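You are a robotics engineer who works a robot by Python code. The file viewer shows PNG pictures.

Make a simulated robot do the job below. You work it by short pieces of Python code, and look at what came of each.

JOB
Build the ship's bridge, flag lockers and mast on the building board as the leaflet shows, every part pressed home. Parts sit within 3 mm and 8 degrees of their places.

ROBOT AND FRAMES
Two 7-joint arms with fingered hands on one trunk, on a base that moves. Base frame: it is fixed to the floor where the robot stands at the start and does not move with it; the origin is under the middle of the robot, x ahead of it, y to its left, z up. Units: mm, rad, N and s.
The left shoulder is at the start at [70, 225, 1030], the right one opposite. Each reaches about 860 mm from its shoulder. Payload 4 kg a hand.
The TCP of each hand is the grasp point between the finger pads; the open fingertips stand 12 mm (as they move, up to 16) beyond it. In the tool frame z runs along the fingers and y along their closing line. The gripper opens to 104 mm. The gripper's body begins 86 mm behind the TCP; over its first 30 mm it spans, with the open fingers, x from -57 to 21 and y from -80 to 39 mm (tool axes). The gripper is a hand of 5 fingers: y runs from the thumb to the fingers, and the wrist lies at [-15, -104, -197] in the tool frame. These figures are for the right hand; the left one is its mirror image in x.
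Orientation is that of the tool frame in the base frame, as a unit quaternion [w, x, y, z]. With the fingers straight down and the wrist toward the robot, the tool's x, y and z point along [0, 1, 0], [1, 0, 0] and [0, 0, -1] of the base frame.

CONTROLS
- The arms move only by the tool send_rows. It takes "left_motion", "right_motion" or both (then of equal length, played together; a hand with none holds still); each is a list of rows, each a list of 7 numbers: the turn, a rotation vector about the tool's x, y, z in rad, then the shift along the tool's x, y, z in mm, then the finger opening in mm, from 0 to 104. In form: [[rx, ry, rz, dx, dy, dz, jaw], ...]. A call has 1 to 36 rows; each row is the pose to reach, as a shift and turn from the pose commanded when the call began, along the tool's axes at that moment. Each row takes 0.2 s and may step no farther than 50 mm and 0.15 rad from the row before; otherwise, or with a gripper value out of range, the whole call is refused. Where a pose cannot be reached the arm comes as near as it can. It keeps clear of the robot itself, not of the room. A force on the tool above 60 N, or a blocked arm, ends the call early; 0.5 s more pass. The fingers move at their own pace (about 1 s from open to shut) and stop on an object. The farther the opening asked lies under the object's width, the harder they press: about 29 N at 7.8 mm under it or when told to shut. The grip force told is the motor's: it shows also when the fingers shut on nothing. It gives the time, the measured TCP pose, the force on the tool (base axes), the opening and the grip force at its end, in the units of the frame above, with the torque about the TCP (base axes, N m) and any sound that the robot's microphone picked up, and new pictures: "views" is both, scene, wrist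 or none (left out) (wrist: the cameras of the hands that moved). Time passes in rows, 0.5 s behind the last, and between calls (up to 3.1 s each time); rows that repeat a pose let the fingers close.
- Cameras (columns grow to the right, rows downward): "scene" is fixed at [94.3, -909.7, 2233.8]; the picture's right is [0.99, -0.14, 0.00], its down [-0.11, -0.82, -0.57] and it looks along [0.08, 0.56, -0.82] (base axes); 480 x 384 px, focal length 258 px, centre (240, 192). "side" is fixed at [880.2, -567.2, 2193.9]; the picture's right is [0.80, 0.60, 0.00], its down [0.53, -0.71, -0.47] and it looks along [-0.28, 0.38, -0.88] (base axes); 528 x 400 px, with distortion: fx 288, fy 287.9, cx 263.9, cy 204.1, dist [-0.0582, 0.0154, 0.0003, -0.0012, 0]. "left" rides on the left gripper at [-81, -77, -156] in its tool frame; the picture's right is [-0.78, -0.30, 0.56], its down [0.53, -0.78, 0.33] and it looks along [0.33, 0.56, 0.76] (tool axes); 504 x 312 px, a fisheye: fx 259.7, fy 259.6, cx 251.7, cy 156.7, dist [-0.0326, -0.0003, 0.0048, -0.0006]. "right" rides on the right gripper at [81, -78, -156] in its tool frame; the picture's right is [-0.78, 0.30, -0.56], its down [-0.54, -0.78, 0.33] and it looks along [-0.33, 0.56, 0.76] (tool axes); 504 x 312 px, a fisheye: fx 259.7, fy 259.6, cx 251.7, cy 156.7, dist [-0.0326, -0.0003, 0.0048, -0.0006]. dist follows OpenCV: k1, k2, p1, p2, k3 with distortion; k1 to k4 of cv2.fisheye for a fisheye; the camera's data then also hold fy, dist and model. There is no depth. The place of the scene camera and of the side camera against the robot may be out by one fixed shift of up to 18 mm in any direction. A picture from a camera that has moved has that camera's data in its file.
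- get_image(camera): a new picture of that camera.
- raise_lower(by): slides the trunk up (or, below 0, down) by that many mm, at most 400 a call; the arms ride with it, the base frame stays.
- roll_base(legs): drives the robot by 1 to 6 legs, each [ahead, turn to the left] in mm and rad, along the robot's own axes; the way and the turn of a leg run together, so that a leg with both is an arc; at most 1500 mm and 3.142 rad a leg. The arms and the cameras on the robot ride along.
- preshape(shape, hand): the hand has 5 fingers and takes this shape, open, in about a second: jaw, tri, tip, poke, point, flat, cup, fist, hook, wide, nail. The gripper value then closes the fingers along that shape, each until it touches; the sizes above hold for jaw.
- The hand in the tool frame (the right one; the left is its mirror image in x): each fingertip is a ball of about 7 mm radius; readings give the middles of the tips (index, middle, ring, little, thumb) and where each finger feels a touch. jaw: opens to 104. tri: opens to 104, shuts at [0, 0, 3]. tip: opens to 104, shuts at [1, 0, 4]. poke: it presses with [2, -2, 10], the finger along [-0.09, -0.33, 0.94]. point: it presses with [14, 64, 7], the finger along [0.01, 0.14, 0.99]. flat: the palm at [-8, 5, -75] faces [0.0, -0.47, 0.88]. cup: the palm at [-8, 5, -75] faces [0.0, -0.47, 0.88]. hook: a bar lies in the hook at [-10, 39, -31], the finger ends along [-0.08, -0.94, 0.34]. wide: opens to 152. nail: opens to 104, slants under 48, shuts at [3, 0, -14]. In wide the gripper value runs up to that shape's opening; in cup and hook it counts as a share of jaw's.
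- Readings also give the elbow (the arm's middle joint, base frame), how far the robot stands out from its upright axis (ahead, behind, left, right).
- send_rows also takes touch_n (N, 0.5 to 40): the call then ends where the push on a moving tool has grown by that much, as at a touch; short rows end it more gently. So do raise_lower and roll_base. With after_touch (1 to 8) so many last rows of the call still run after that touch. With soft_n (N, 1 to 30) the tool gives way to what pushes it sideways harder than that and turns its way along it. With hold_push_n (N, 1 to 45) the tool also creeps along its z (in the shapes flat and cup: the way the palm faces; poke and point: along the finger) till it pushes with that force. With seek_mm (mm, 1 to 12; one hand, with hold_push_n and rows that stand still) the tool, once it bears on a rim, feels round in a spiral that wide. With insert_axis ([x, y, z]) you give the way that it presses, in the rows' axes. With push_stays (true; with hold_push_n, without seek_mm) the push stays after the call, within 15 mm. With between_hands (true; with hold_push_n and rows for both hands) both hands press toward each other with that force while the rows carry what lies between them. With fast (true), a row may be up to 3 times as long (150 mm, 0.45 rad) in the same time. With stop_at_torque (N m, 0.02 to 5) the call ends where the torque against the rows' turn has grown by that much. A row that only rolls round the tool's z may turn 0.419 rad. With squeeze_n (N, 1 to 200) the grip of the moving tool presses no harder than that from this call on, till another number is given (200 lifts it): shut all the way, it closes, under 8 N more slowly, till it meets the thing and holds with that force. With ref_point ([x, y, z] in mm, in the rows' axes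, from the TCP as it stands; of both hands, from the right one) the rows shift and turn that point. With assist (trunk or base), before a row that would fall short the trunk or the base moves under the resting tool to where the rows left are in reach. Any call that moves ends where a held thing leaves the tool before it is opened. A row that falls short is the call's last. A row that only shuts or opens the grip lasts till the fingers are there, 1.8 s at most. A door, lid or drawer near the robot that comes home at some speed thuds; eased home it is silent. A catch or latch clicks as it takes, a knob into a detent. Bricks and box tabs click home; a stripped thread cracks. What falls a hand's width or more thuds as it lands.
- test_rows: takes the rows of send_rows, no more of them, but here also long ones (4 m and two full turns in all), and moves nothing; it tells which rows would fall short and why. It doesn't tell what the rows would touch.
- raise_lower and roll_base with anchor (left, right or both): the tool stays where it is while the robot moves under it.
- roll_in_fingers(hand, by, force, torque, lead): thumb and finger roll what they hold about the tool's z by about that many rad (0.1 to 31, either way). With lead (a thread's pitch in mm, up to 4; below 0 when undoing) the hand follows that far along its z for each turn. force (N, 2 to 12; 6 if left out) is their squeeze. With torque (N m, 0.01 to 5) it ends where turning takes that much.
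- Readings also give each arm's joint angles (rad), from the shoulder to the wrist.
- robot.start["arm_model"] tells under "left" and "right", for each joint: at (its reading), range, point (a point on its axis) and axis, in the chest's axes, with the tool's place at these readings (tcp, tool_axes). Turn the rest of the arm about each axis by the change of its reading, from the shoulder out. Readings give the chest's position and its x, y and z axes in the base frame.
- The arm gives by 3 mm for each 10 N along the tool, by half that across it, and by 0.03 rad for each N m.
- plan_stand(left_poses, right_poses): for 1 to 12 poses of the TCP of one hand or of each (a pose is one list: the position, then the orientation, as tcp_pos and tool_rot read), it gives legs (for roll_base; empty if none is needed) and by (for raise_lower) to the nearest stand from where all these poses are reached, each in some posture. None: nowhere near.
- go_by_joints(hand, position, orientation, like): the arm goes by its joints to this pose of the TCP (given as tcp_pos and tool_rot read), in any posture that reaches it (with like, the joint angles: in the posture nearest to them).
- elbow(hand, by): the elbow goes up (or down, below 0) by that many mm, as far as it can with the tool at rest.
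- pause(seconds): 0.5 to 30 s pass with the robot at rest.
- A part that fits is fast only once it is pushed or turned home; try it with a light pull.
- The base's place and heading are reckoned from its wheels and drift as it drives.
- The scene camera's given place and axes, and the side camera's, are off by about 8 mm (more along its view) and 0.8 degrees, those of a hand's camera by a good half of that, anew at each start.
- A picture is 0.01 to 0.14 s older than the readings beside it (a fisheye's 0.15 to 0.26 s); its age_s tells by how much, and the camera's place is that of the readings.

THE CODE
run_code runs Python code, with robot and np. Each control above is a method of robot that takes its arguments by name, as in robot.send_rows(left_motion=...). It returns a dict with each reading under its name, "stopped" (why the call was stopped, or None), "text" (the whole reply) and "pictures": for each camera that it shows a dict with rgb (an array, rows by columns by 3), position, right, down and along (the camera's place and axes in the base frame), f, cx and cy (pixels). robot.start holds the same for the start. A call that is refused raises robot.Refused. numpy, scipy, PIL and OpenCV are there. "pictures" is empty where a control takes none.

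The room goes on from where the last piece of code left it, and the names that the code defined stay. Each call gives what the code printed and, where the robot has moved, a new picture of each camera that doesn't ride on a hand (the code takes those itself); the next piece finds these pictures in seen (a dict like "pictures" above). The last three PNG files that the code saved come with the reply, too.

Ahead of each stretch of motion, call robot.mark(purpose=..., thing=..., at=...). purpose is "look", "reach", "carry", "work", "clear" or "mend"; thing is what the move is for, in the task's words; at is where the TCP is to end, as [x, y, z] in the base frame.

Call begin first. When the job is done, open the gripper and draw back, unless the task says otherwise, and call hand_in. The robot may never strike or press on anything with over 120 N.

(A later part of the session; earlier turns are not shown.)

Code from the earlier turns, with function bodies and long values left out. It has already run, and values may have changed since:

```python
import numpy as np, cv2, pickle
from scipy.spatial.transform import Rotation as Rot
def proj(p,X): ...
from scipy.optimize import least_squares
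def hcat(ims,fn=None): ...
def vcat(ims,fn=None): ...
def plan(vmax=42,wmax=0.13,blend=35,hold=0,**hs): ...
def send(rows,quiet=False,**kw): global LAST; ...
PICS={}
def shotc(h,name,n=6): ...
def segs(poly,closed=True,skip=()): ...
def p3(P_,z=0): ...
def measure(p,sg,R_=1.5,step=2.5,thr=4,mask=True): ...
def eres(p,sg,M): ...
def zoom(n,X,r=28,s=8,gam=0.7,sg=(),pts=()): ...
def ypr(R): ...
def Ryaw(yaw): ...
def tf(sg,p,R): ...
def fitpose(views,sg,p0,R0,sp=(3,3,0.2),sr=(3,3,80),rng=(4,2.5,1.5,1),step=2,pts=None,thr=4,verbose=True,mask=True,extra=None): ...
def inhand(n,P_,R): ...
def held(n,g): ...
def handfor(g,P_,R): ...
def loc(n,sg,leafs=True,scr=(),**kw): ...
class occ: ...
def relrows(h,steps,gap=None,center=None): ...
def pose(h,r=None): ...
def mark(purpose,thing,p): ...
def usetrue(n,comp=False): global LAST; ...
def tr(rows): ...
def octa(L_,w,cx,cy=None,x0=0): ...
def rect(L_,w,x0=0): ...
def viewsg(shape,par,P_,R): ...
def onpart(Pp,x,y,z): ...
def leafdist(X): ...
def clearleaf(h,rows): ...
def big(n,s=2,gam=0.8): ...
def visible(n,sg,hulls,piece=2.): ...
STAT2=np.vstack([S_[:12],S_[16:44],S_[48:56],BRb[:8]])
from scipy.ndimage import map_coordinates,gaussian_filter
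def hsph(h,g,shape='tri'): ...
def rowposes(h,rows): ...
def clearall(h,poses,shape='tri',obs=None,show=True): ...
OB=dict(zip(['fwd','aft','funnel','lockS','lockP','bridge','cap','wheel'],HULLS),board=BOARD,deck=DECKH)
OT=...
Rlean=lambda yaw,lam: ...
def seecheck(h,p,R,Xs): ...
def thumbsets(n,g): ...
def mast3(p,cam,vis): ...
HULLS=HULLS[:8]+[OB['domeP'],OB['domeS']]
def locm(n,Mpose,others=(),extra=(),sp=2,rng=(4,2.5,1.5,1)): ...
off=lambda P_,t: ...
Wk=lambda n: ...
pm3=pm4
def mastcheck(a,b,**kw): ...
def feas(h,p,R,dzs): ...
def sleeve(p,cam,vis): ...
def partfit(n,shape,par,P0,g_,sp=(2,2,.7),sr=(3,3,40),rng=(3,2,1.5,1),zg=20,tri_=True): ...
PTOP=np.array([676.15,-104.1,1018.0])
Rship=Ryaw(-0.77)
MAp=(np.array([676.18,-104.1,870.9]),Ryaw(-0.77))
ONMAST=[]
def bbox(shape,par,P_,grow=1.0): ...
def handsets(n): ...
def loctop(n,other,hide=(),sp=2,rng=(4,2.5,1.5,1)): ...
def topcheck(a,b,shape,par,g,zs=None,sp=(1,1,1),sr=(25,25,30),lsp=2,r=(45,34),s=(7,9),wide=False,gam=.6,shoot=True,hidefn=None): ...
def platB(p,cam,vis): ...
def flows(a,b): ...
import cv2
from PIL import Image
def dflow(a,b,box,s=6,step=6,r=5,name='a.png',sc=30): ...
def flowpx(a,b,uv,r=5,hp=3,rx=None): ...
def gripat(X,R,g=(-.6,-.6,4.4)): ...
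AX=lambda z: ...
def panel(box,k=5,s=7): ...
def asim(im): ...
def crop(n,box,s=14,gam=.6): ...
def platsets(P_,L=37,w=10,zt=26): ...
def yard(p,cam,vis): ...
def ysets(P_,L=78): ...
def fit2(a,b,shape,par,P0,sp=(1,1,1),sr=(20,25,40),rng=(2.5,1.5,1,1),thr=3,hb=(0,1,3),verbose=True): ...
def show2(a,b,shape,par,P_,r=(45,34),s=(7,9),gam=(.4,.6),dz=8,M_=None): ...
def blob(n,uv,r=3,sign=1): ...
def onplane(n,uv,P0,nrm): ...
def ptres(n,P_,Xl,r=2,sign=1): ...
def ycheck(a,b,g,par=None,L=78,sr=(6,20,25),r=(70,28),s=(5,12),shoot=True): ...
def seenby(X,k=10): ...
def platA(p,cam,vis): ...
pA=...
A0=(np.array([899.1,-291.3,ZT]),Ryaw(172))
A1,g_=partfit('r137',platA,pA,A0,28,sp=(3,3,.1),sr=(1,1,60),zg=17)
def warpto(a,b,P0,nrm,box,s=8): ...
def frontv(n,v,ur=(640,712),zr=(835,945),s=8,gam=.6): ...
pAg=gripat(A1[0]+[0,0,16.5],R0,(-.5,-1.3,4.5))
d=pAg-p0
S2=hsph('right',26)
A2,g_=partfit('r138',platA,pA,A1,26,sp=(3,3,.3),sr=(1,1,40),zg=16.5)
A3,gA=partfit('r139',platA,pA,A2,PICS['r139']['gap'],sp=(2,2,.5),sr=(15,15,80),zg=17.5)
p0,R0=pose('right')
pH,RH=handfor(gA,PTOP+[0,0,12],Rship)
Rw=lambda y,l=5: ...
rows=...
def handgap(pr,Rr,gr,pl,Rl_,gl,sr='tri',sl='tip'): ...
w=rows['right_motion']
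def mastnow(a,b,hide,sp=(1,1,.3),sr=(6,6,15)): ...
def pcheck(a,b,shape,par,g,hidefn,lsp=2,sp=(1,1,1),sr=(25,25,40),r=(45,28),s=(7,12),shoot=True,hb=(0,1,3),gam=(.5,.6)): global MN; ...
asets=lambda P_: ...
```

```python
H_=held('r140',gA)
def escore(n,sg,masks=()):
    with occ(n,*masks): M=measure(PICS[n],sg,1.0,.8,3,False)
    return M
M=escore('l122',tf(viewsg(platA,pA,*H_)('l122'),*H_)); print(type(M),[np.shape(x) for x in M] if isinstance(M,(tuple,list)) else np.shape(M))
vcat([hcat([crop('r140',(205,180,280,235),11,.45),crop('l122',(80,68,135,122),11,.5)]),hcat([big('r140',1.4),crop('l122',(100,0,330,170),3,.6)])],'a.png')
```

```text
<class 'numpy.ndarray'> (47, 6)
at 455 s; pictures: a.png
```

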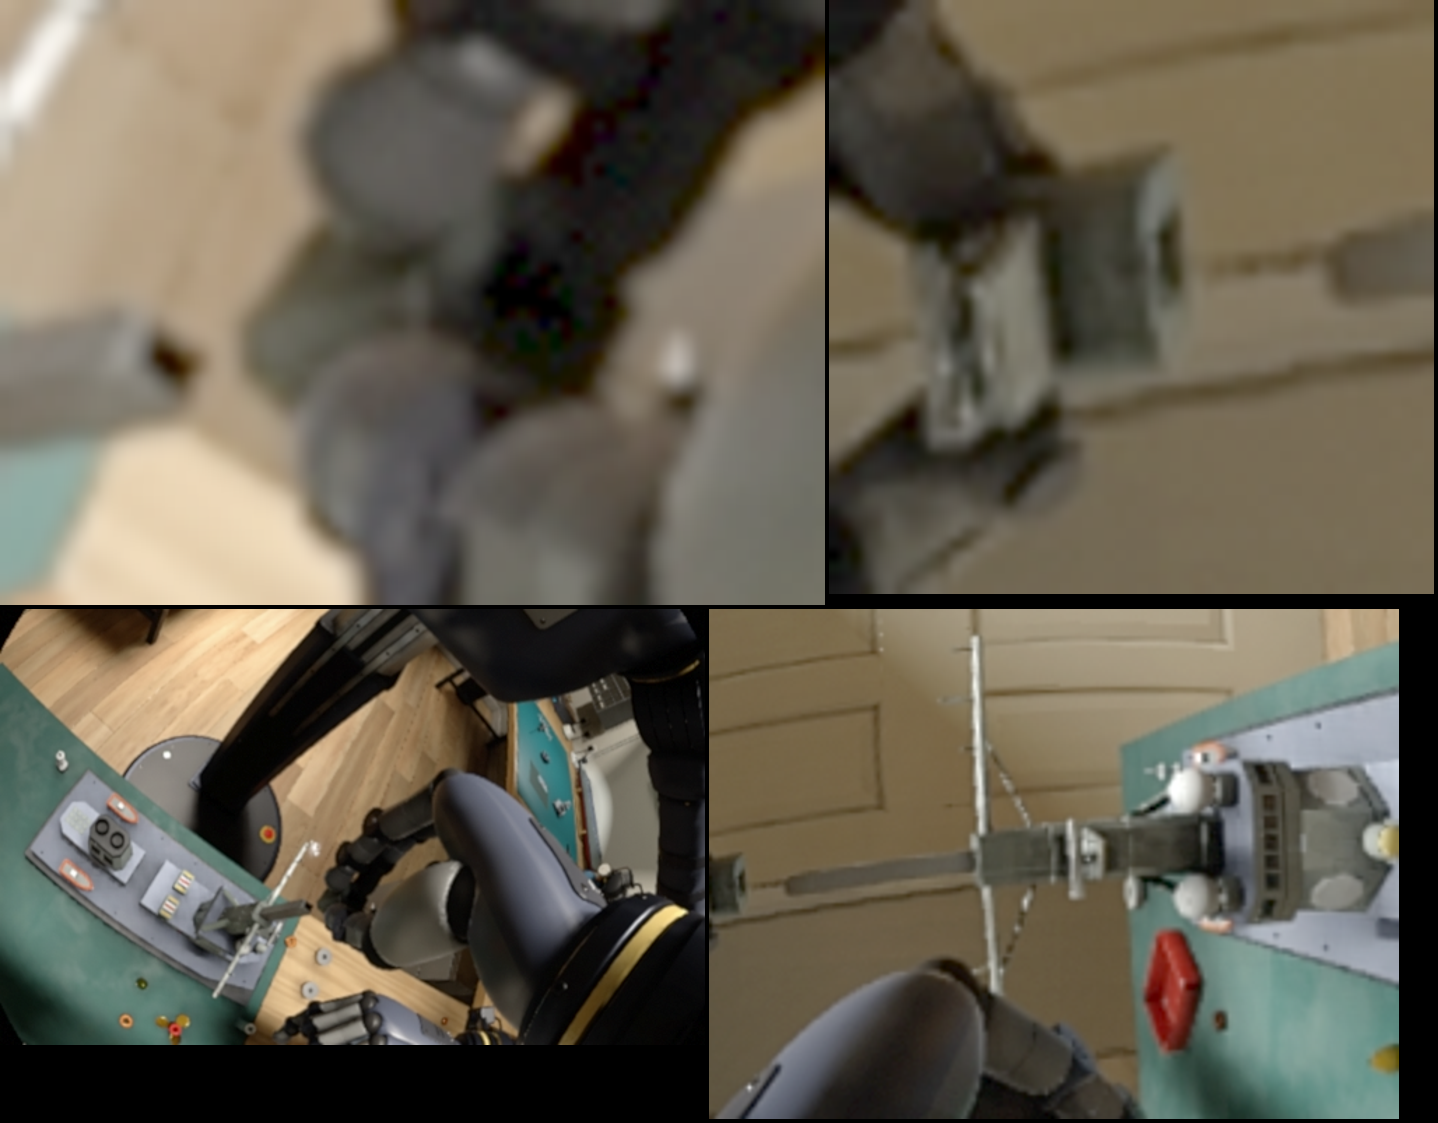

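```python
def ptfit(obs,P0,sp=(5,5,5),sr=(300,300,400)):
    def pos(x): return (P0[0]+x[:3],Rot.from_rotvec(x[3:]/1000).as_matrix()@P0[1])
    def res(x):
        P_=pos(x); return np.concatenate([(proj(PICS[n],P_[0]+P_[1]@np.array(X,float))-np.array(uv))/sd for n,X,uv,sd in obs]+[x/np.r_[sp,sr]])
    s=least_squares(res,np.zeros(6)); P_=pos(s.x); print(np.round(s.fun[:-6].reshape(-1,2)*np.array([o[3] for o in obs])[:,None],1).tolist(),np.round(np.sqrt(np.diag(np.linalg.inv(s.jac.T@s.jac))),2)); return P_
cl=lambda x,y:(80+(x-829)/11-.5,68+y/11-.5); cr=lambda x,y:(205+x/11-.5,180+y/11-.5)
obs=[('l122',(0,0,0),cl(1168,262),.4),('l122',(17.3,-9,19.9),cl(945,440),.8),('r140',(0,0,22.1),cr(535,295),.6),('r140',(17.3,8.5,19.9),cr(678,355),.6),('r140',(-8.8,-6.5,0),cr(248,335),.7)]
Ah=ptfit(obs,H_); print(off(Ah,(PTOP,Rship)))
def platA2(p,cam,vis):
    sg,v=platA(p,cam,vis); c=v[1]
    if c[2]<0: sg=list(sg)+list(segs(p3(rect(p[6]+.5,p[7]+.5),0)))+[s for s in segs(p3(octa(p[4],p[5],p[3]),0)) if np.array(s)[:,0].mean()<0]
    return sg,v
A_=fit2('r140','l122',platA2,pA,Ah,sp=(.7,.7,.7),sr=(30,30,50),rng=(1.5,1,1),hb=(3,)); print(off(A_,(PTOP,Rship)))
show2('r140','l122',platA2,pA,Ah,r=(35,24),s=(9,13),M_=MN,gam=(.45,.55)); Image.open('a.png').save('b.png')
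show2('r140','l122',platA2,pA,A_,r=(35,24),s=(9,13),M_=MN,gam=(.45,.55))
```

```text
[[-0.1, -0.2], [-1.0, -2.4], [0.6, 0.4], [1.2, 1.0], [-3.4, -0.0]] [ 0.33  0.63  0.46 32.92 32.43 28.14]
(array([-3.36,  1.46, 15.6 ]), array([-7.27, -7.53, -8.04]))
pose [ 672.34 -101.19 1032.6 ] ypr [-11.54  -6.89  -4.78] d [ -0.46   1.45  -1.    35.62  15.02 -51.17] sd [0.12 0.16 0.12 6.07 7.26 9.05] [(111, 0.34), (104, 0.35)]
(array([-3.81,  2.91, 14.6 ]), array([ -5.49,  -6.35, -11.03]))
at 455 s; pictures: b.png, a.png
```

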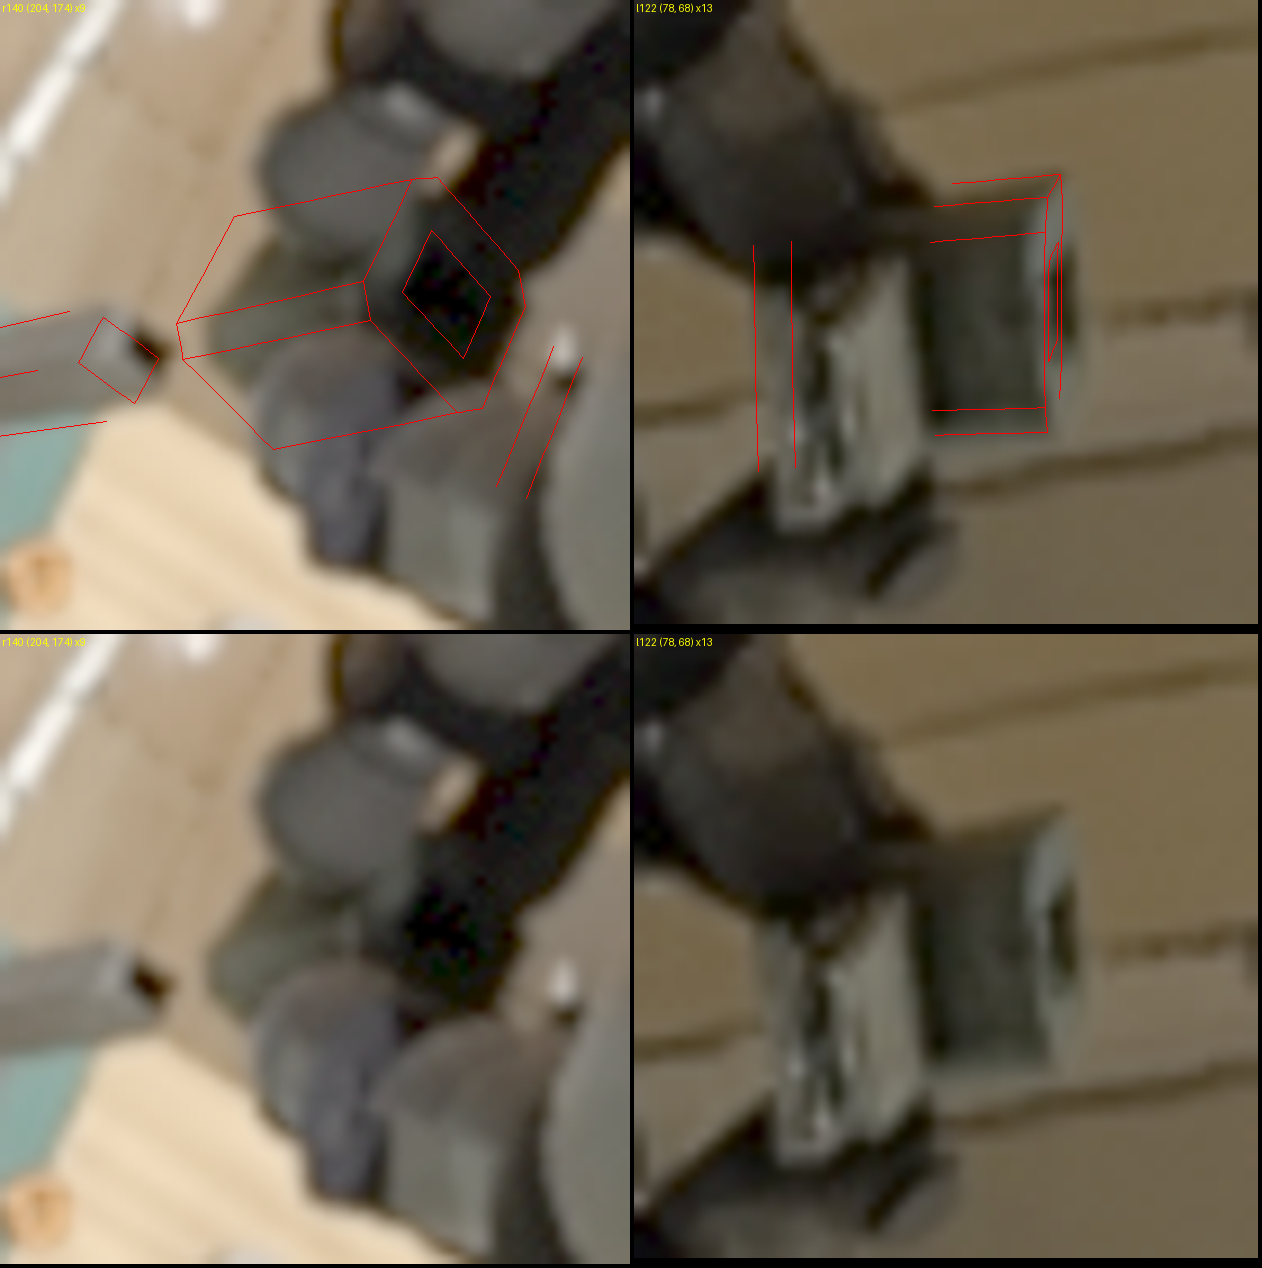

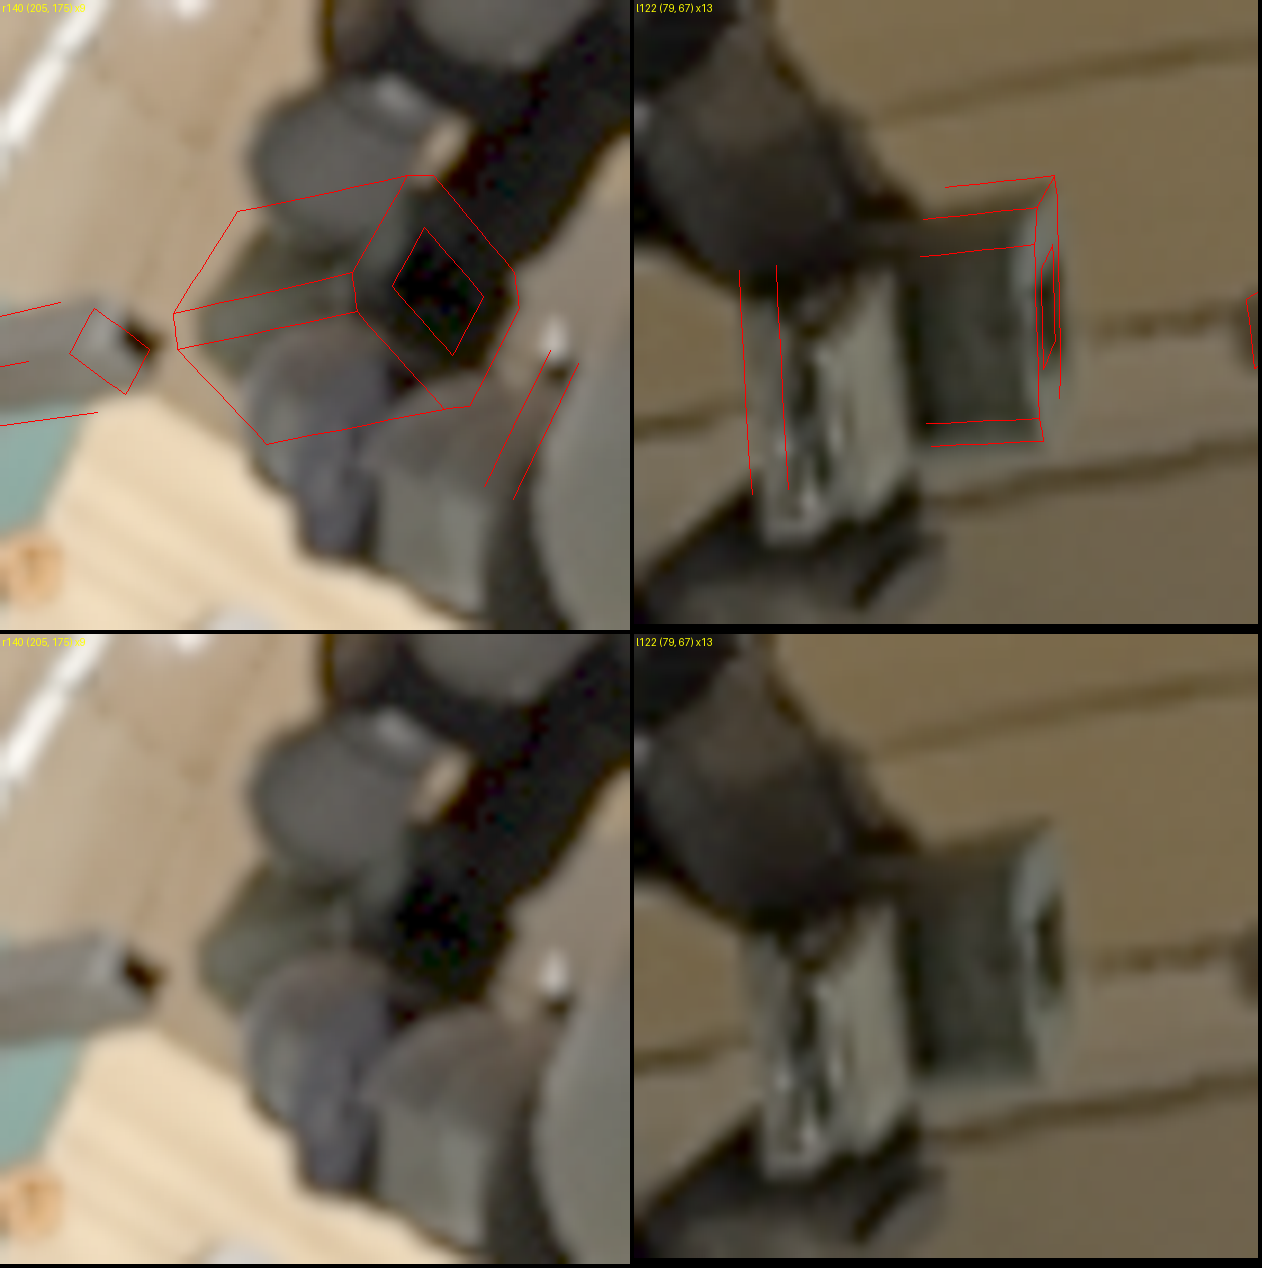

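```python
hide=asets((H_[0]+[0,2,0],H_[1]))
loctop('r140','l122',hide,3,(4,3,2,1.5,1)); loctop('l122','r140',hide,2,(3,2,1.5,1))
H_=held('r140',gA); print(off(H_,(PTOP,Rship)))
for n in ('r140','l122'):
    o=[]
    for yw in (-6,-12,-18):
        for pt in (-3,3,9):
            for dv in (1,3):
                R_=Rot.from_rotvec(np.radians([pt,0,0])).as_matrix()@Ryaw(yw)@Ryaw(0).T@H_[1]; g17=H_[0]+H_[1]@[0,0,17]+[0,dv,0]
                P0=(g17-R_@[0,0,17],R_)
                if n=='l122':
                    X=onplane(n,cl(1168,262),P0[0],np.array([0,1.,0])); P0=(X,R_)
                with occ(n,*(thumbsets('r140',11) if n=='r140' else ())): P_=fitpose([n],viewsg(platA2,pA,*P0),*P0,sp=(1.5,1.5,.7) if n=='r140' else (1,.05,1),sr=(60,60,100),rng=(2,1.5,1,1),step=.7,mask=False,thr=2,verbose=False)
                with occ(n,*(thumbsets('r140',11) if n=='r140' else ())): M=measure(PICS[n],tf(viewsg(platA2,pA,*P_)(n),*P_),1,.7,2,False)
                e=eres(PICS[n],tf(viewsg(platA2,pA,*P_)(n),*P_),M); o.append((round(float(np.exp(-e**2/.18).sum()),1),*off(P_,(PTOP,Rship)),P_))
    o.sort(key=lambda x:-x[0]); print(n); [print('  ',x[:3]) for x in o[:6]]; globals()['best_'+n]=o[0][3]
vcat([hcat([zoom(n,H_[0]+[0,0,8],r_,s_,g_,sg=np.vstack([tf(viewsg(platA2,pA,*P_)(n),*P_),tf(viewsg(mast3,pm3,*MAp)(n),*MAp)]) if o else ()) for n,P_,r_,s_,g_ in (('r140',best_r140,38,9,.45),('l122',best_l122,26,13,.55))]) for o in (1,0)],'a.png')
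```

```text
loc r140 leaf 0 screws 7 edges 336 0.21 shift [-0.92  2.4  -1.19] [-2.03 -3.65  2.04] tcp true [ 671.36 -100.88 1053.03] read [ 673.28 -103.15 1054.5 ] [ 671.9  -102.81 1054.71]
loc l122 leaf 4 screws 8 edges 240 0.22 shift [-1.89  0.24  0.2 ] [ 1.76 -0.95  1.37] tcp true [770.4  -12.68 926.42] read [771.5  -12.84 924.7 ] [771.99 -13.16 926.41]
(array([-2.97,  4.67, 12.06]), array([-0.36,  0.05,  0.01]))
r140
   (101.5, array([-4.9 ,  8.53, 11.93]), array([  2.78,   1.93, -13.78]))
   (100.6, array([-4.96,  8.6 , 11.94]), array([  3.27,   2.5 , -13.79]))
   (99.5, array([-4.95,  8.56, 12.  ]), array([  3.38,   3.25, -14.13]))
   (94.8, array([-2.78,  7.98, 11.59]), array([-1.08, -2.67, -2.03]))
   (92.5, array([-2.8 ,  8.24, 12.09]), array([ 2.94, -0.52, -3.07]))
   (91.1, array([-4.98,  8.45, 12.65]), array([  4.89,   5.64, -13.75]))
l122
   (86.1, array([-3.5 ,  4.79, 13.53]), array([ -4.61,  -1.92, -15.21]))
   (84.3, array([-3.47,  4.78, 13.51]), array([ -4.83,  -2.31, -15.  ]))
   (82.6, array([-3.48,  6.79, 13.06]), array([ -5.18,  -1.78, -14.49]))
   (82.5, array([-3.47,  6.78, 13.04]), array([ -5.45,  -2.1 , -13.85]))
   (78.8, array([-3.29,  8.34, 13.43]), array([  1.21,  -3.86, -13.32]))
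   (78.8, array([-3.19, 10.34, 13.02]), array([  0.93,  -3.69, -13.61]))
at 455 s; pictures: a.png
```

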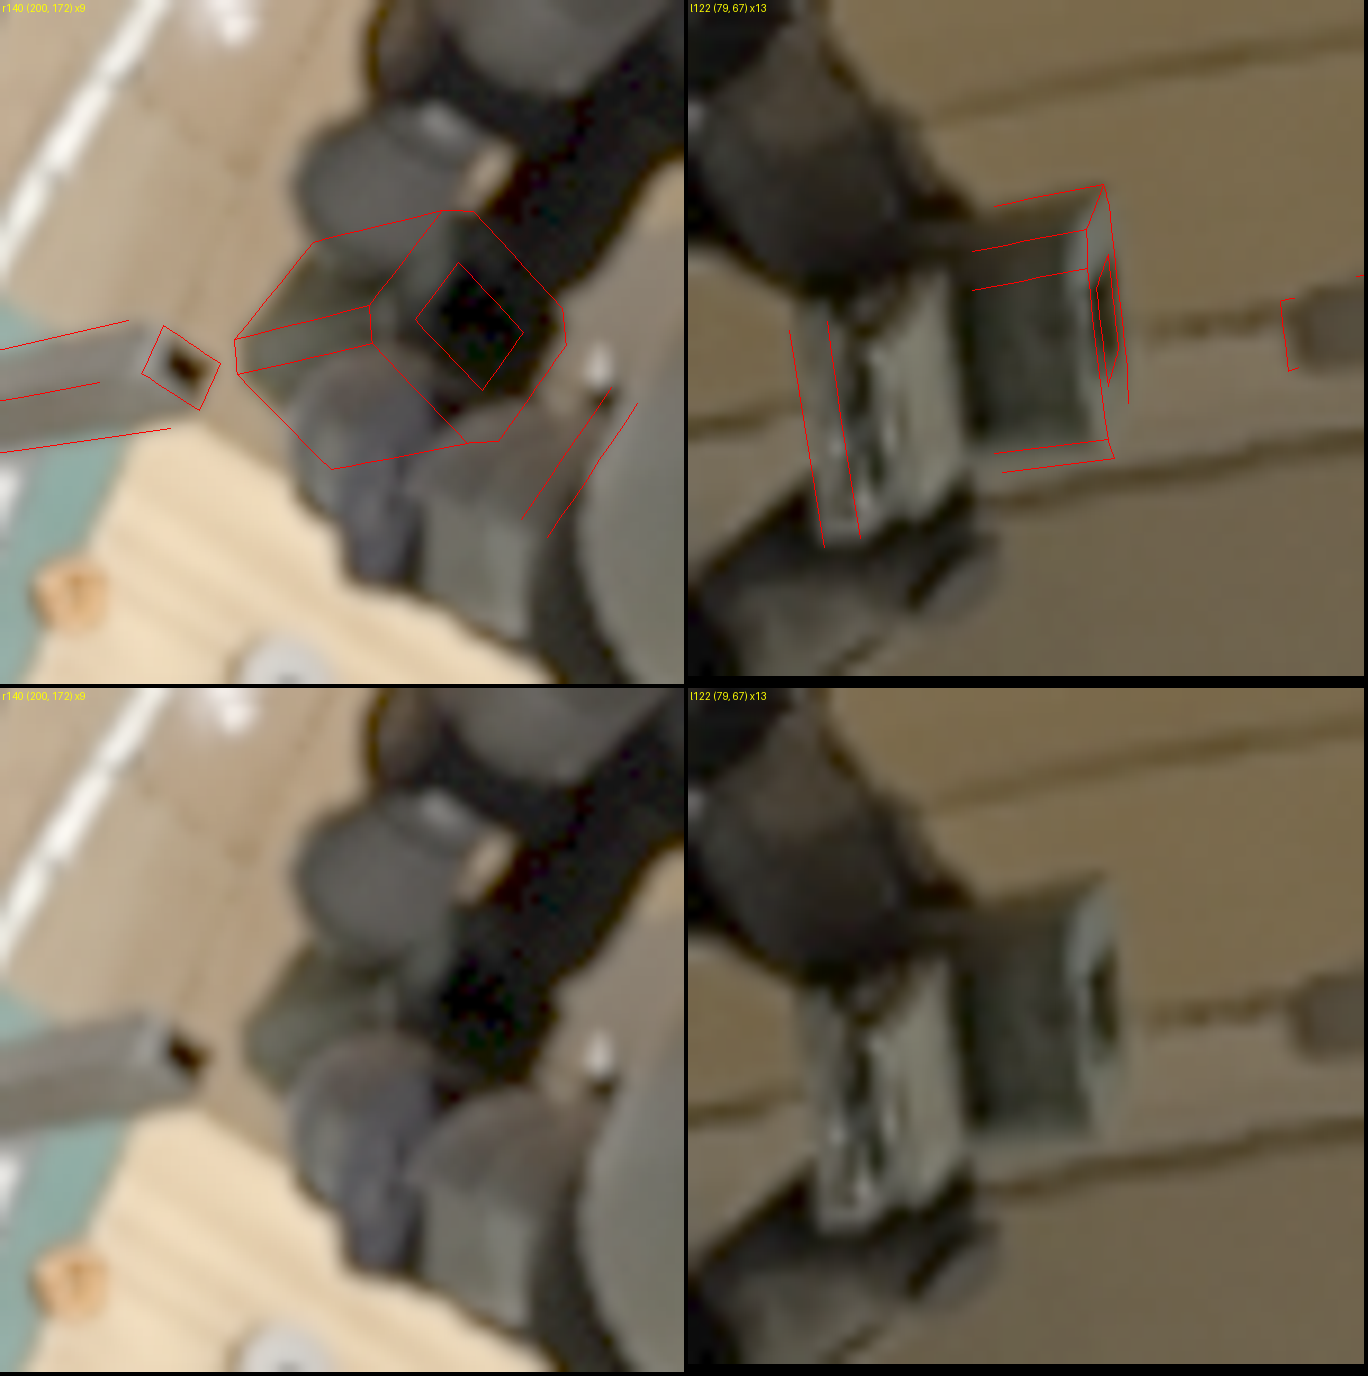

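```python
Ah=(PTOP+[-3.6,7.1,13.3],Rot.from_rotvec(np.radians([.5,-1.5,0])).as_matrix()@Ryaw(-14)@Ryaw(0).T@Rship); gA=inhand('r140',*Ah)
usetrue('r140')
d=PTOP+[0,0,8]-Ah[0]; rv=Rot.from_matrix(Rship@Ah[1].T).as_rotvec(); print(d,np.degrees(rv))
r=send(relrows('right',[(d*t,rv*t) for t in (.25,.55,.85,1,1,1)],center=Ah[0]))
shotc('right','r141',4); shotc('left','l123',4)
hide=asets(held('r141',gA)); loctop('r141','l123',hide,3,(4,3,2,1.5,1)); loctop('l123','r141',hide,2,(3,2,1.5,1))
H_=held('r141',gA); print(off(H_,(PTOP,Rship)))
Ah=fit2('r141','l123',platA2,pA,H_,sp=(1,1,1),sr=(35,35,60),rng=(2,1.5,1,1),hb=(3,),thr=2); print(off(Ah,(PTOP,Rship)))
show2('r141','l123',platA2,pA,Ah,r=(38,26),s=(9,13),gam=(.45,.55))
```

```text
true r140 [ 671.36 -100.88 1053.03] [-178.13    0.67   -4.56]
[ 3.6 -7.1 -5.3] [-0.68  1.43 14.  ]
t 456.9 stopped  
  right T [ 680.06 -112.14 1049.5 ] ypr [-164.41   -0.74   -4.32] F [-1.06  0.29 -0.3 ] Fm [-0.41 -0.02  0.04] gap 11.1 grip 5.9 q [1.426, 0.072, -1.503, 1.548, 2.073, -1.789, -1.89] 
   touch [[2.9, 5.1, 4.7], [-7.8, 7.9, 3.0], None, None, [-2.0, -6.7, 3.4]]
loc r141 leaf 0 screws 7 edges 329 0.15 shift [-2.1  -1.58 -0.51] [ 0.3  -1.9   1.37] tcp true [ 677.72 -110.83 1047.97] read [ 680.06 -112.14 1049.5 ] [ 679.61 -109.17 1048.66]
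loc l123 leaf 5 screws 6 edges 239 0.19 shift [-2.15 -0.27  0.46] [ 1.49 -1.23  1.4 ] tcp true [770.3  -12.8  926.57] read [771.6  -12.46 924.5 ] [772.14 -12.76 926.24]
(array([ 1.29, -2.94,  8.2 ]), array([ 0.15, -0.03, -0.11]))
pose [ 676.47 -106.64 1026.18] ypr [-0.24  3.02  0.71] d [-0.97  0.4  -0.01 10.16 53.22 10.94] sd [0.11 0.12 0.1  5.8  7.2  8.78] [(126, 0.27), (102, 0.4)]
(array([ 0.32, -2.54,  8.18]), array([0.73, 3.02, 0.52]))
at 457 s; pictures: scene, side, a.png
```

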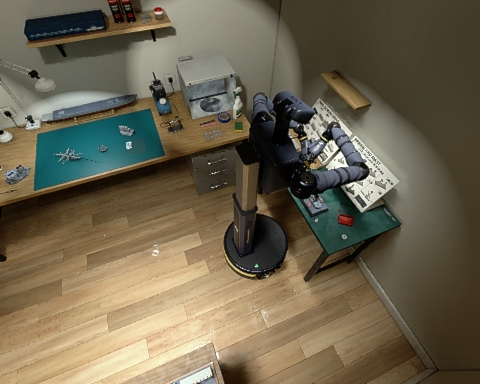

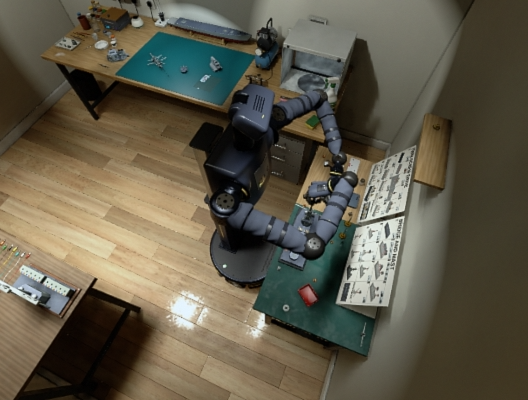

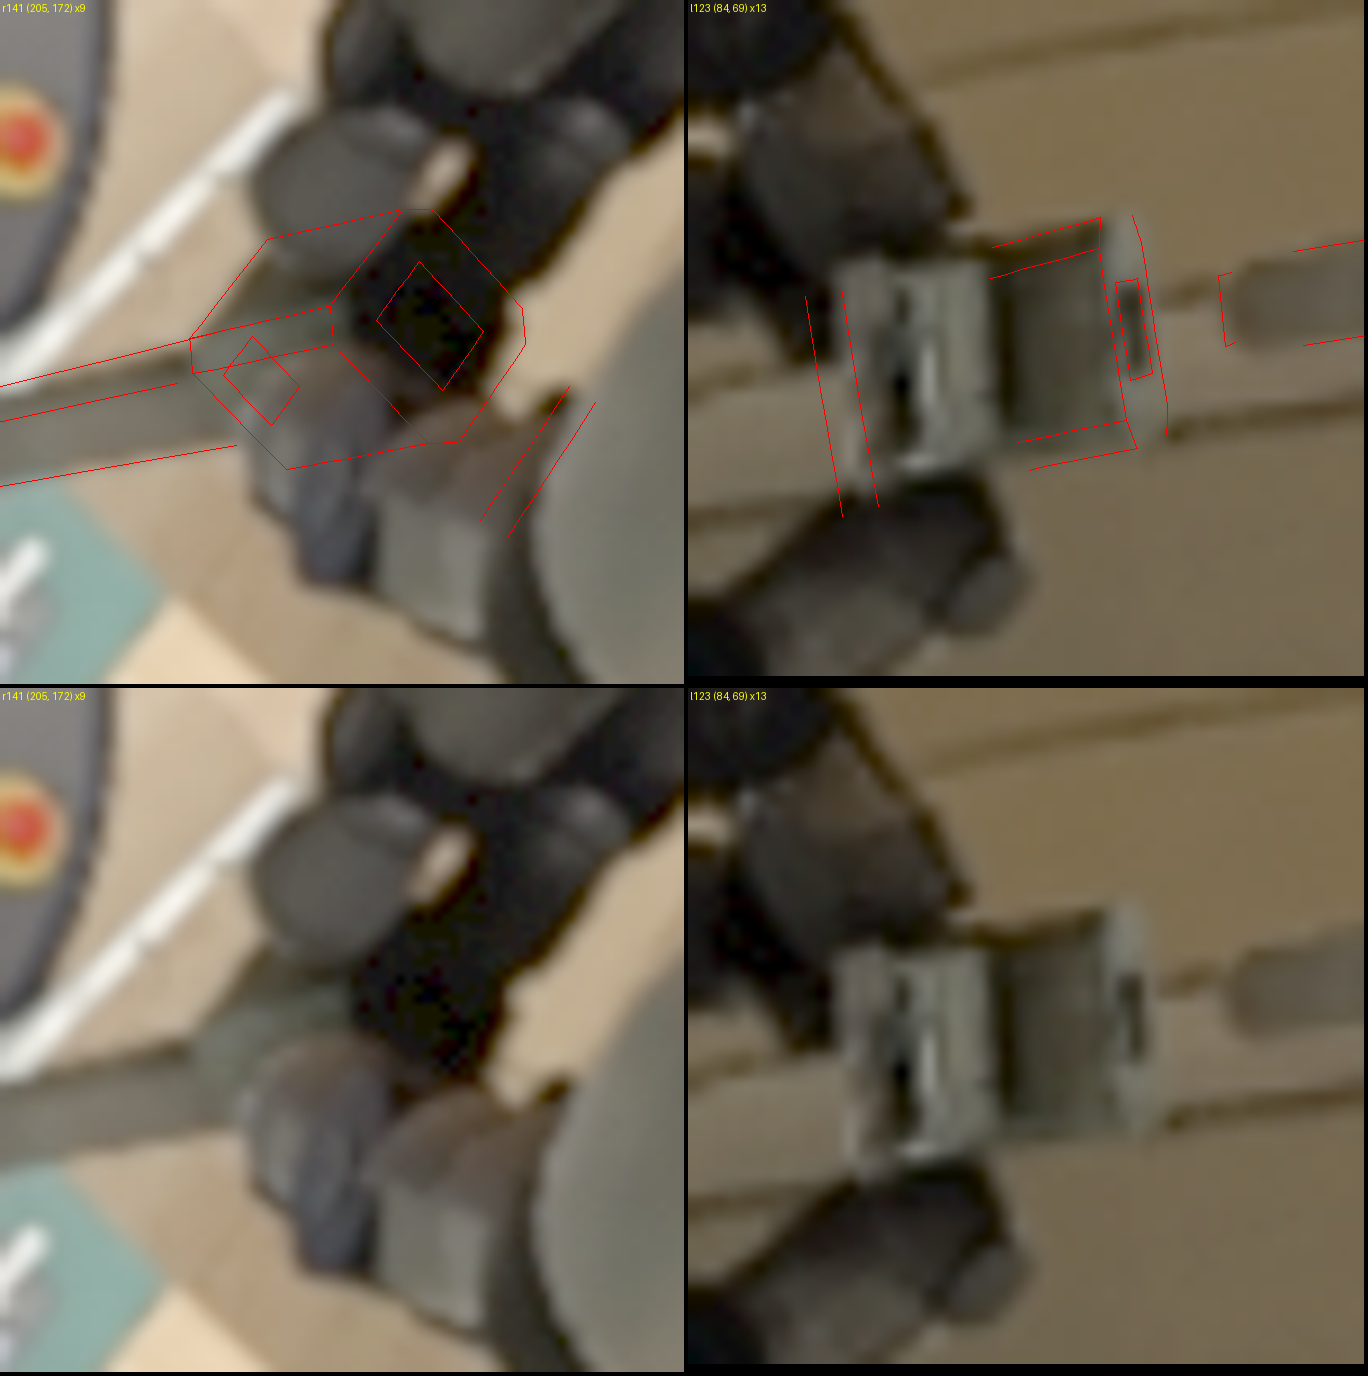

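```python
def frontv(n,v,ur=(640,712),zr=(835,945),s=8,gam=.6,du=10,lines=True):
    us,zs=np.meshgrid(np.arange(ur[1],ur[0],-1/s),np.arange(zr[1],zr[0],-1/s)); X=np.c_[us.ravel(),np.full(us.size,v),zs.ravel()]; w=proj(PICS[n],X)
    im=np.stack([map_coordinates(np.asarray(PICS[n]['rgb'],float)[...,c],[w[:,1],w[:,0]],order=3,mode='nearest') for c in range(3)],-1).reshape(us.shape+(3,))
    im=np.clip(im,0,255)/255; im=np.clip(im/np.percentile(im,99.5),0,1)
    im=np.ascontiguousarray((255*im**gam).astype(np.uint8))
    if lines:
        for k in range(-8,9):
            u=676.2+k*du
            if ur[0]<u<ur[1]: x=int((ur[1]-u)*s); cv2.line(im,(x,0),(x,im.shape[0]),(255,255,0) if k==0 else (255,80,80),1)
        for z in range(int(zr[0])//5*5+5,int(zr[1]),5): y=int((zr[1]-z)*s); cv2.line(im,(0,y),(im.shape[1] if z%10==0 else 25,y),(120,200,255),1); cv2.putText(im,str(z),(2,y-2),0,.4,(255,255,0))
    return Image.fromarray(im)
vcat([hcat([frontv('l123',v,(658,694),(1005,1056),14,.8,5,o) for v in (-106,-97,-88)]) for o in (1,0)],'a.png')
```

```text
at 457 s; pictures: a.png
```

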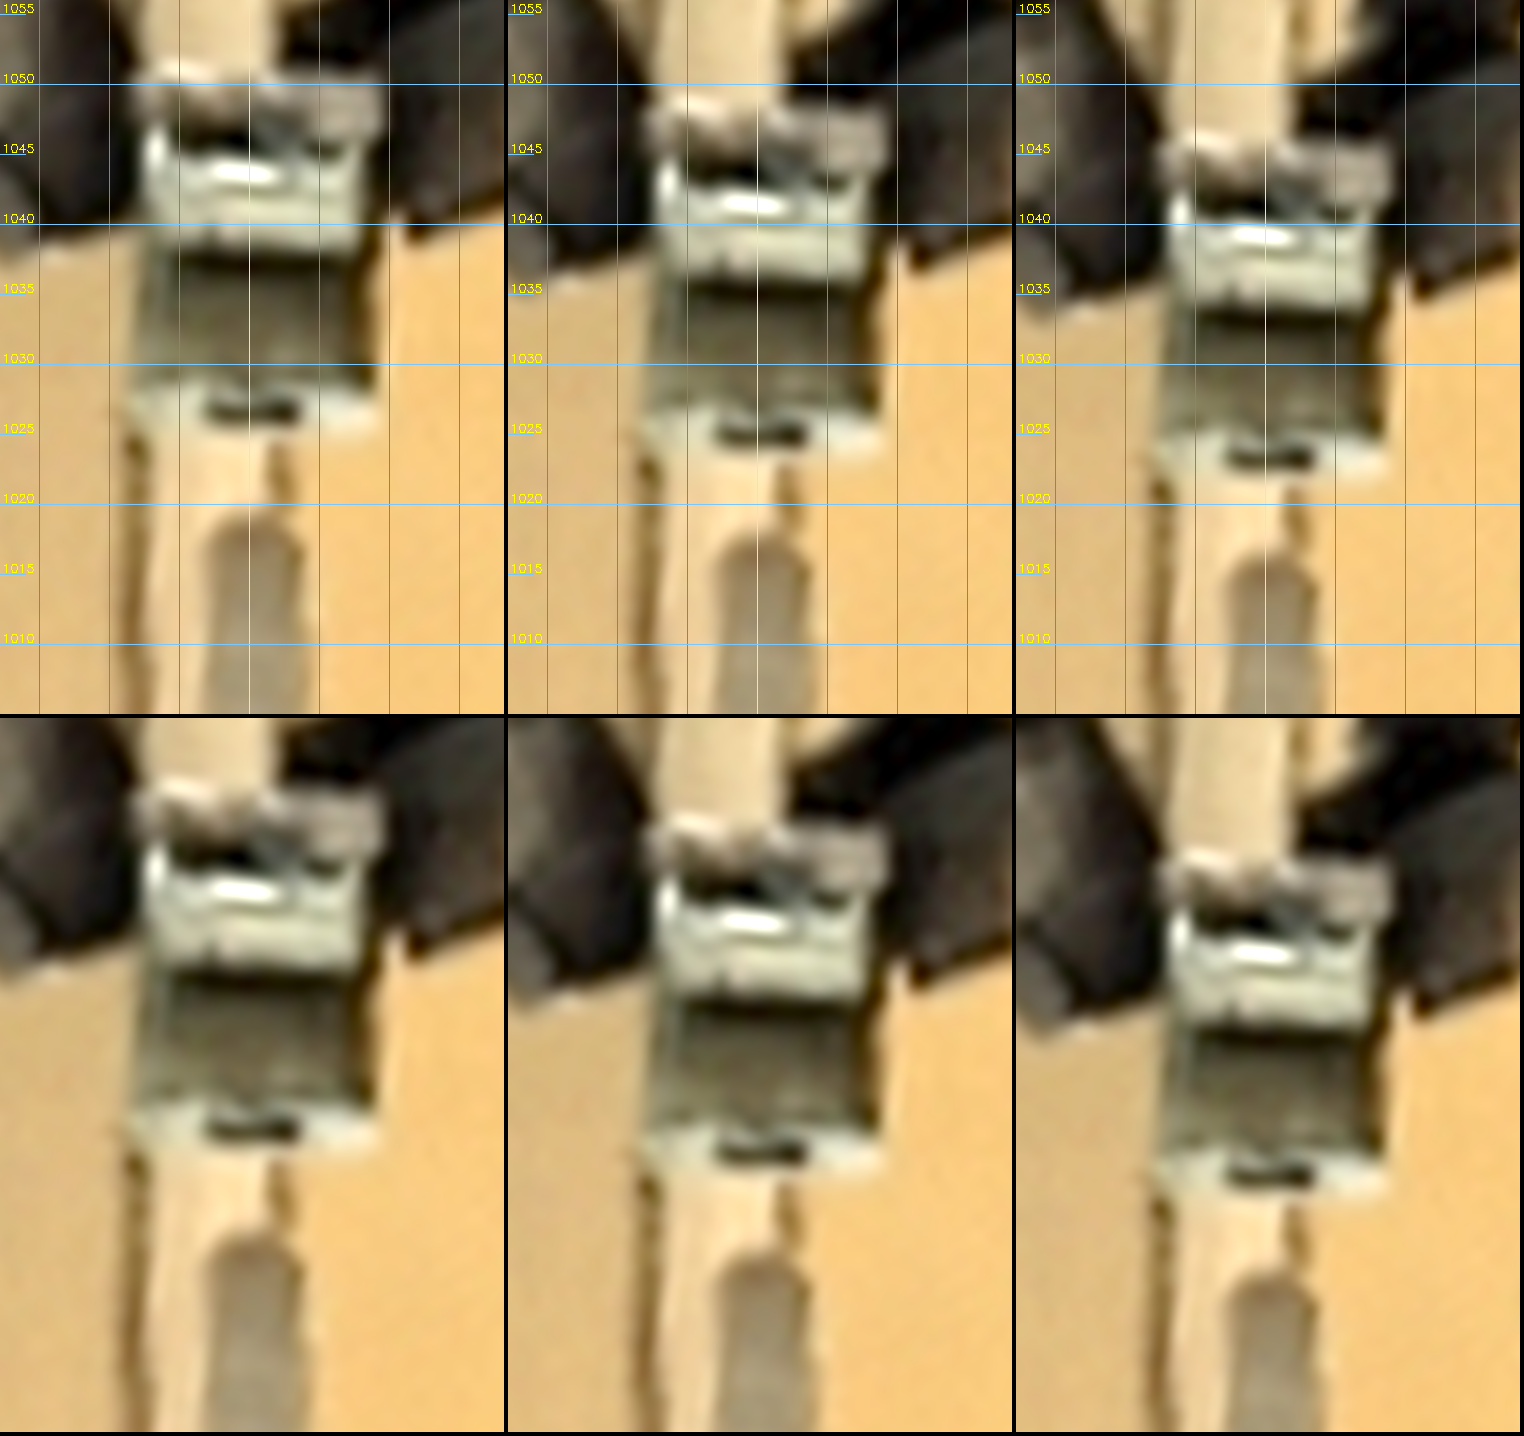

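```python
def sleeveonly(p,cam,vis): return sleeve(p,cam,vis)
Rr_=lambda pt,rl_,yw:Rot.from_rotvec(np.radians([pt,rl_,yw])).as_matrix()@Rship
out=[]
for pt in (-8,-4,0,4):
    P0=(PTOP+[0.1,-1.8,7.9],Rr_(pt,-2.3,-1))
    with occ('r141',*thumbsets('r141',11)): P_=fitpose(['r141'],viewsg(sleeveonly,pA,*P0),*P0,sp=(.1,1.5,.1),sr=(30,3,10),rng=(2,1.5,1,1),step=.7,mask=False,thr=2)
    out.append(P_); print(pt,off(P_,(PTOP,Rship)))
def szoom(n,X,r,s,gam,sg=(),hi=97):
    uv=proj(PICS[n],X); x0,y0=int(uv[0])-r,int(uv[1])-r
    a=np.asarray(PICS[n]['rgb'],float)[y0:y0+2*r,x0:x0+2*r]; a=cv2.resize(a,None,fx=s,fy=s,interpolation=cv2.INTER_CUBIC); a=np.clip(a/np.percentile(a,hi),0,1)
    im=np.ascontiguousarray((255*a**gam).astype(np.uint8))
    for A_,B_ in sg:
        q=(proj(PICS[n],np.array([A_,B_]))-[x0,y0]+.5)*s; cv2.line(im,tuple(int(x) for x in q[0]),tuple(int(x) for x in q[1]),(255,0,0),1)
    return Image.fromarray(im)
vcat([hcat([szoom('r141',PTOP+[0,0,18],26,10,.6,tf(viewsg(platA,pA,*P_)('r141'),*P_),55) for P_ in (out[0],out[2])]+[szoom('r141',PTOP+[0,0,18],26,10,.6,(),55)]),hcat([szoom('r140',PTOP+[-3.6,7,23],26,10,.6,(),55),szoom('r139',A3[0]+[0,0,10],26,10,.7,(),90),szoom('r139',A3[0]+[0,0,10],26,10,.7,tf(viewsg(platA,pA,*A3)('r139'),*A3),90)])],'a.png')
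```

```text
pose [ 676.31 -106.97 1025.88] ypr [-1.33 -2.51 -8.33] d [ 0.06 -1.07 -0.02 -6.55 -0.63  4.45] sd [ 0.08  0.13  0.1  11.96  2.89  7.55] [(88, 0.32)]
-8 (array([ 0.16, -2.87,  7.88]), array([-8.37, -2.36, -0.74]))
pose [ 676.48 -106.49 1025.76] ypr [-1.08 -2.2  -2.19] d [ 0.23 -0.59 -0.14 30.79  2.54 11.79] sd [0.08 0.11 0.09 8.7  2.79 7.26] [(114, 0.28)]
-4 (array([ 0.33, -2.39,  7.76]), array([-2.22, -2.16, -0.36]))
pose [ 676.48 -106.41 1025.76] ypr [-0.78 -2.13 -0.62] d [  0.23  -0.51  -0.14 -11.55   3.25  16.85] sd [0.08 0.1  0.09 6.65 2.75 6.9 ] [(132, 0.23)]
0 (array([ 0.33, -2.31,  7.76]), array([-0.64, -2.12, -0.02]))
pose [ 676.47 -106.28 1025.77] ypr [-0.78 -2.09  0.84] d [  0.22  -0.38  -0.13 -56.02   3.34  16.59] sd [0.08 0.11 0.09 6.65 2.73 7.39] [(135, 0.33)]
4 (array([ 0.32, -2.18,  7.77]), array([ 0.81, -2.1 ,  0.01]))
at 457 s; pictures: a.png
```

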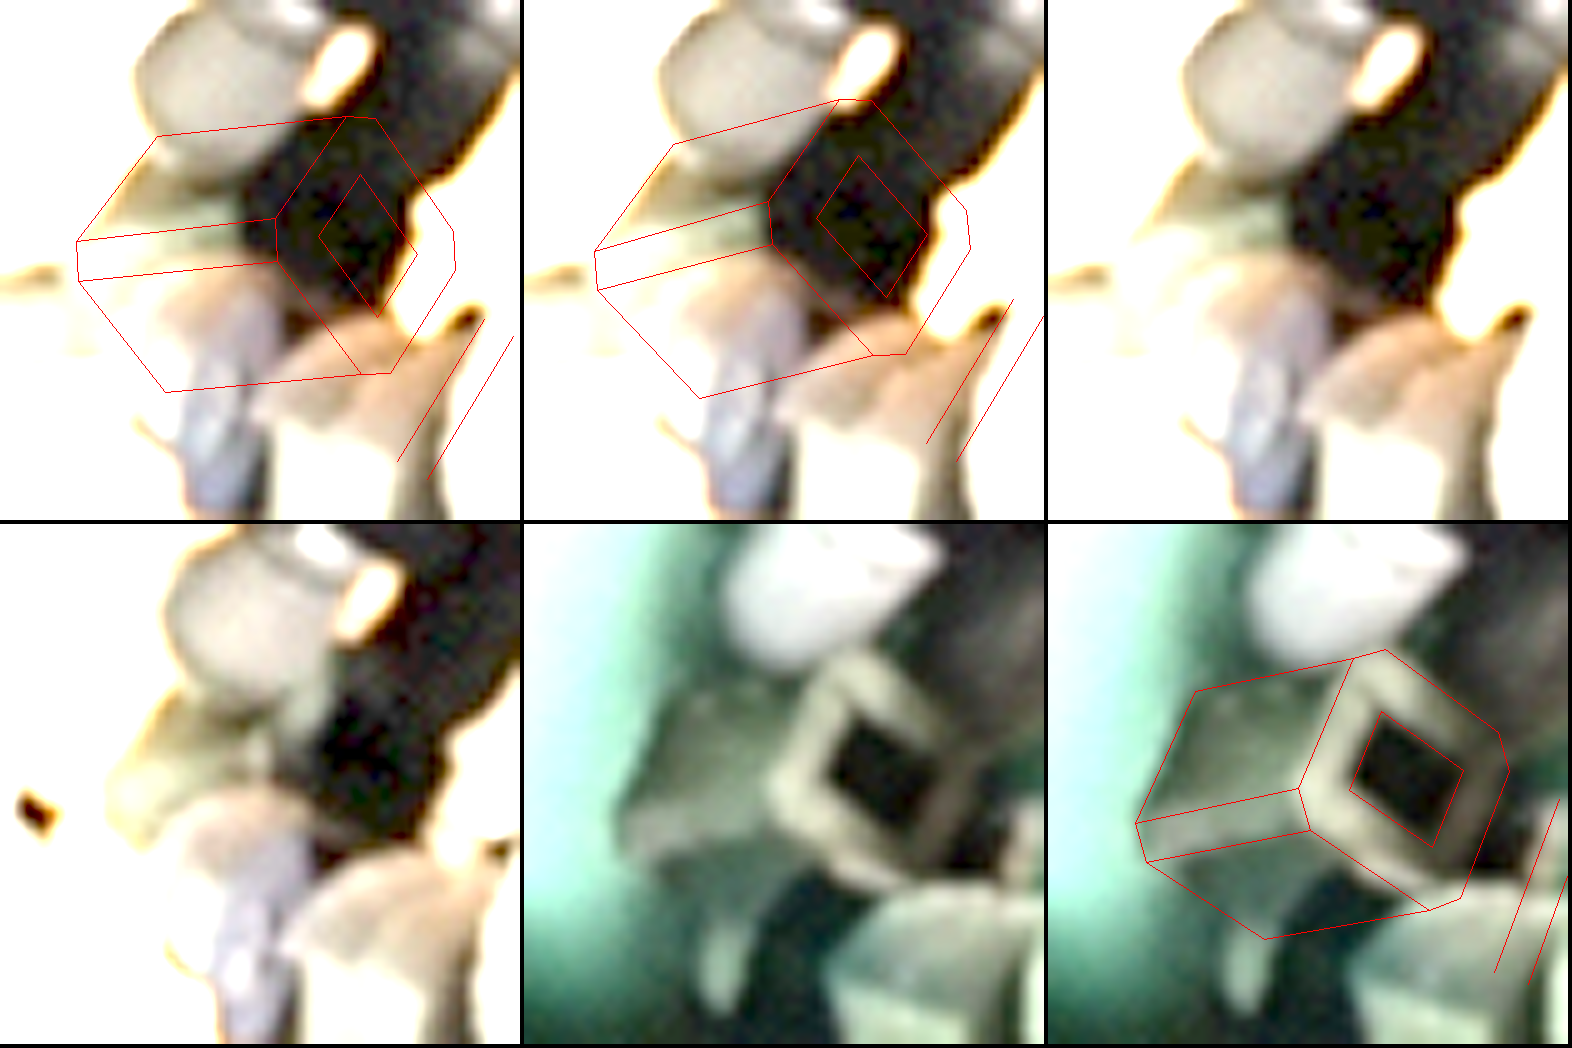

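```python
shotc('right','r142',10)
for k in ('position','right','down','along'): PICS['r142'][k]=PICS['r141'][k].copy()
def gcrop(n,box,s,gam,sg=(),lo=0,hi=None):
    a=np.asarray(PICS[n]['rgb'],float)[box[1]:box[3],box[0]:box[2]]; a=cv2.resize(a,None,fx=s,fy=s,interpolation=cv2.INTER_CUBIC); a=np.clip((a-lo)/((hi or a.max())-lo),0,1)
    im=np.ascontiguousarray((255*a**gam).astype(np.uint8))
    for A_,B_ in sg:
        q=(proj(PICS[n],np.array([A_,B_]))-box[:2]+.5)*s; cv2.line(im,tuple(int(x) for x in q[0]),tuple(int(x) for x in q[1]),(255,0,0),1)
    return Image.fromarray(im)
bx=np.array((218,185,278,235)); P_=out[2]
vcat([hcat([gcrop('r142',bx,12,.6),gcrop('r142',bx,12,.6,tf(viewsg(platA,pA,*P_)('r141'),*P_))]),hcat([gcrop('r140',bx,12,.6),gcrop('r139',bx,12,.7)])],'a.png')
```

```text
at 457 s; pictures: a.png
```

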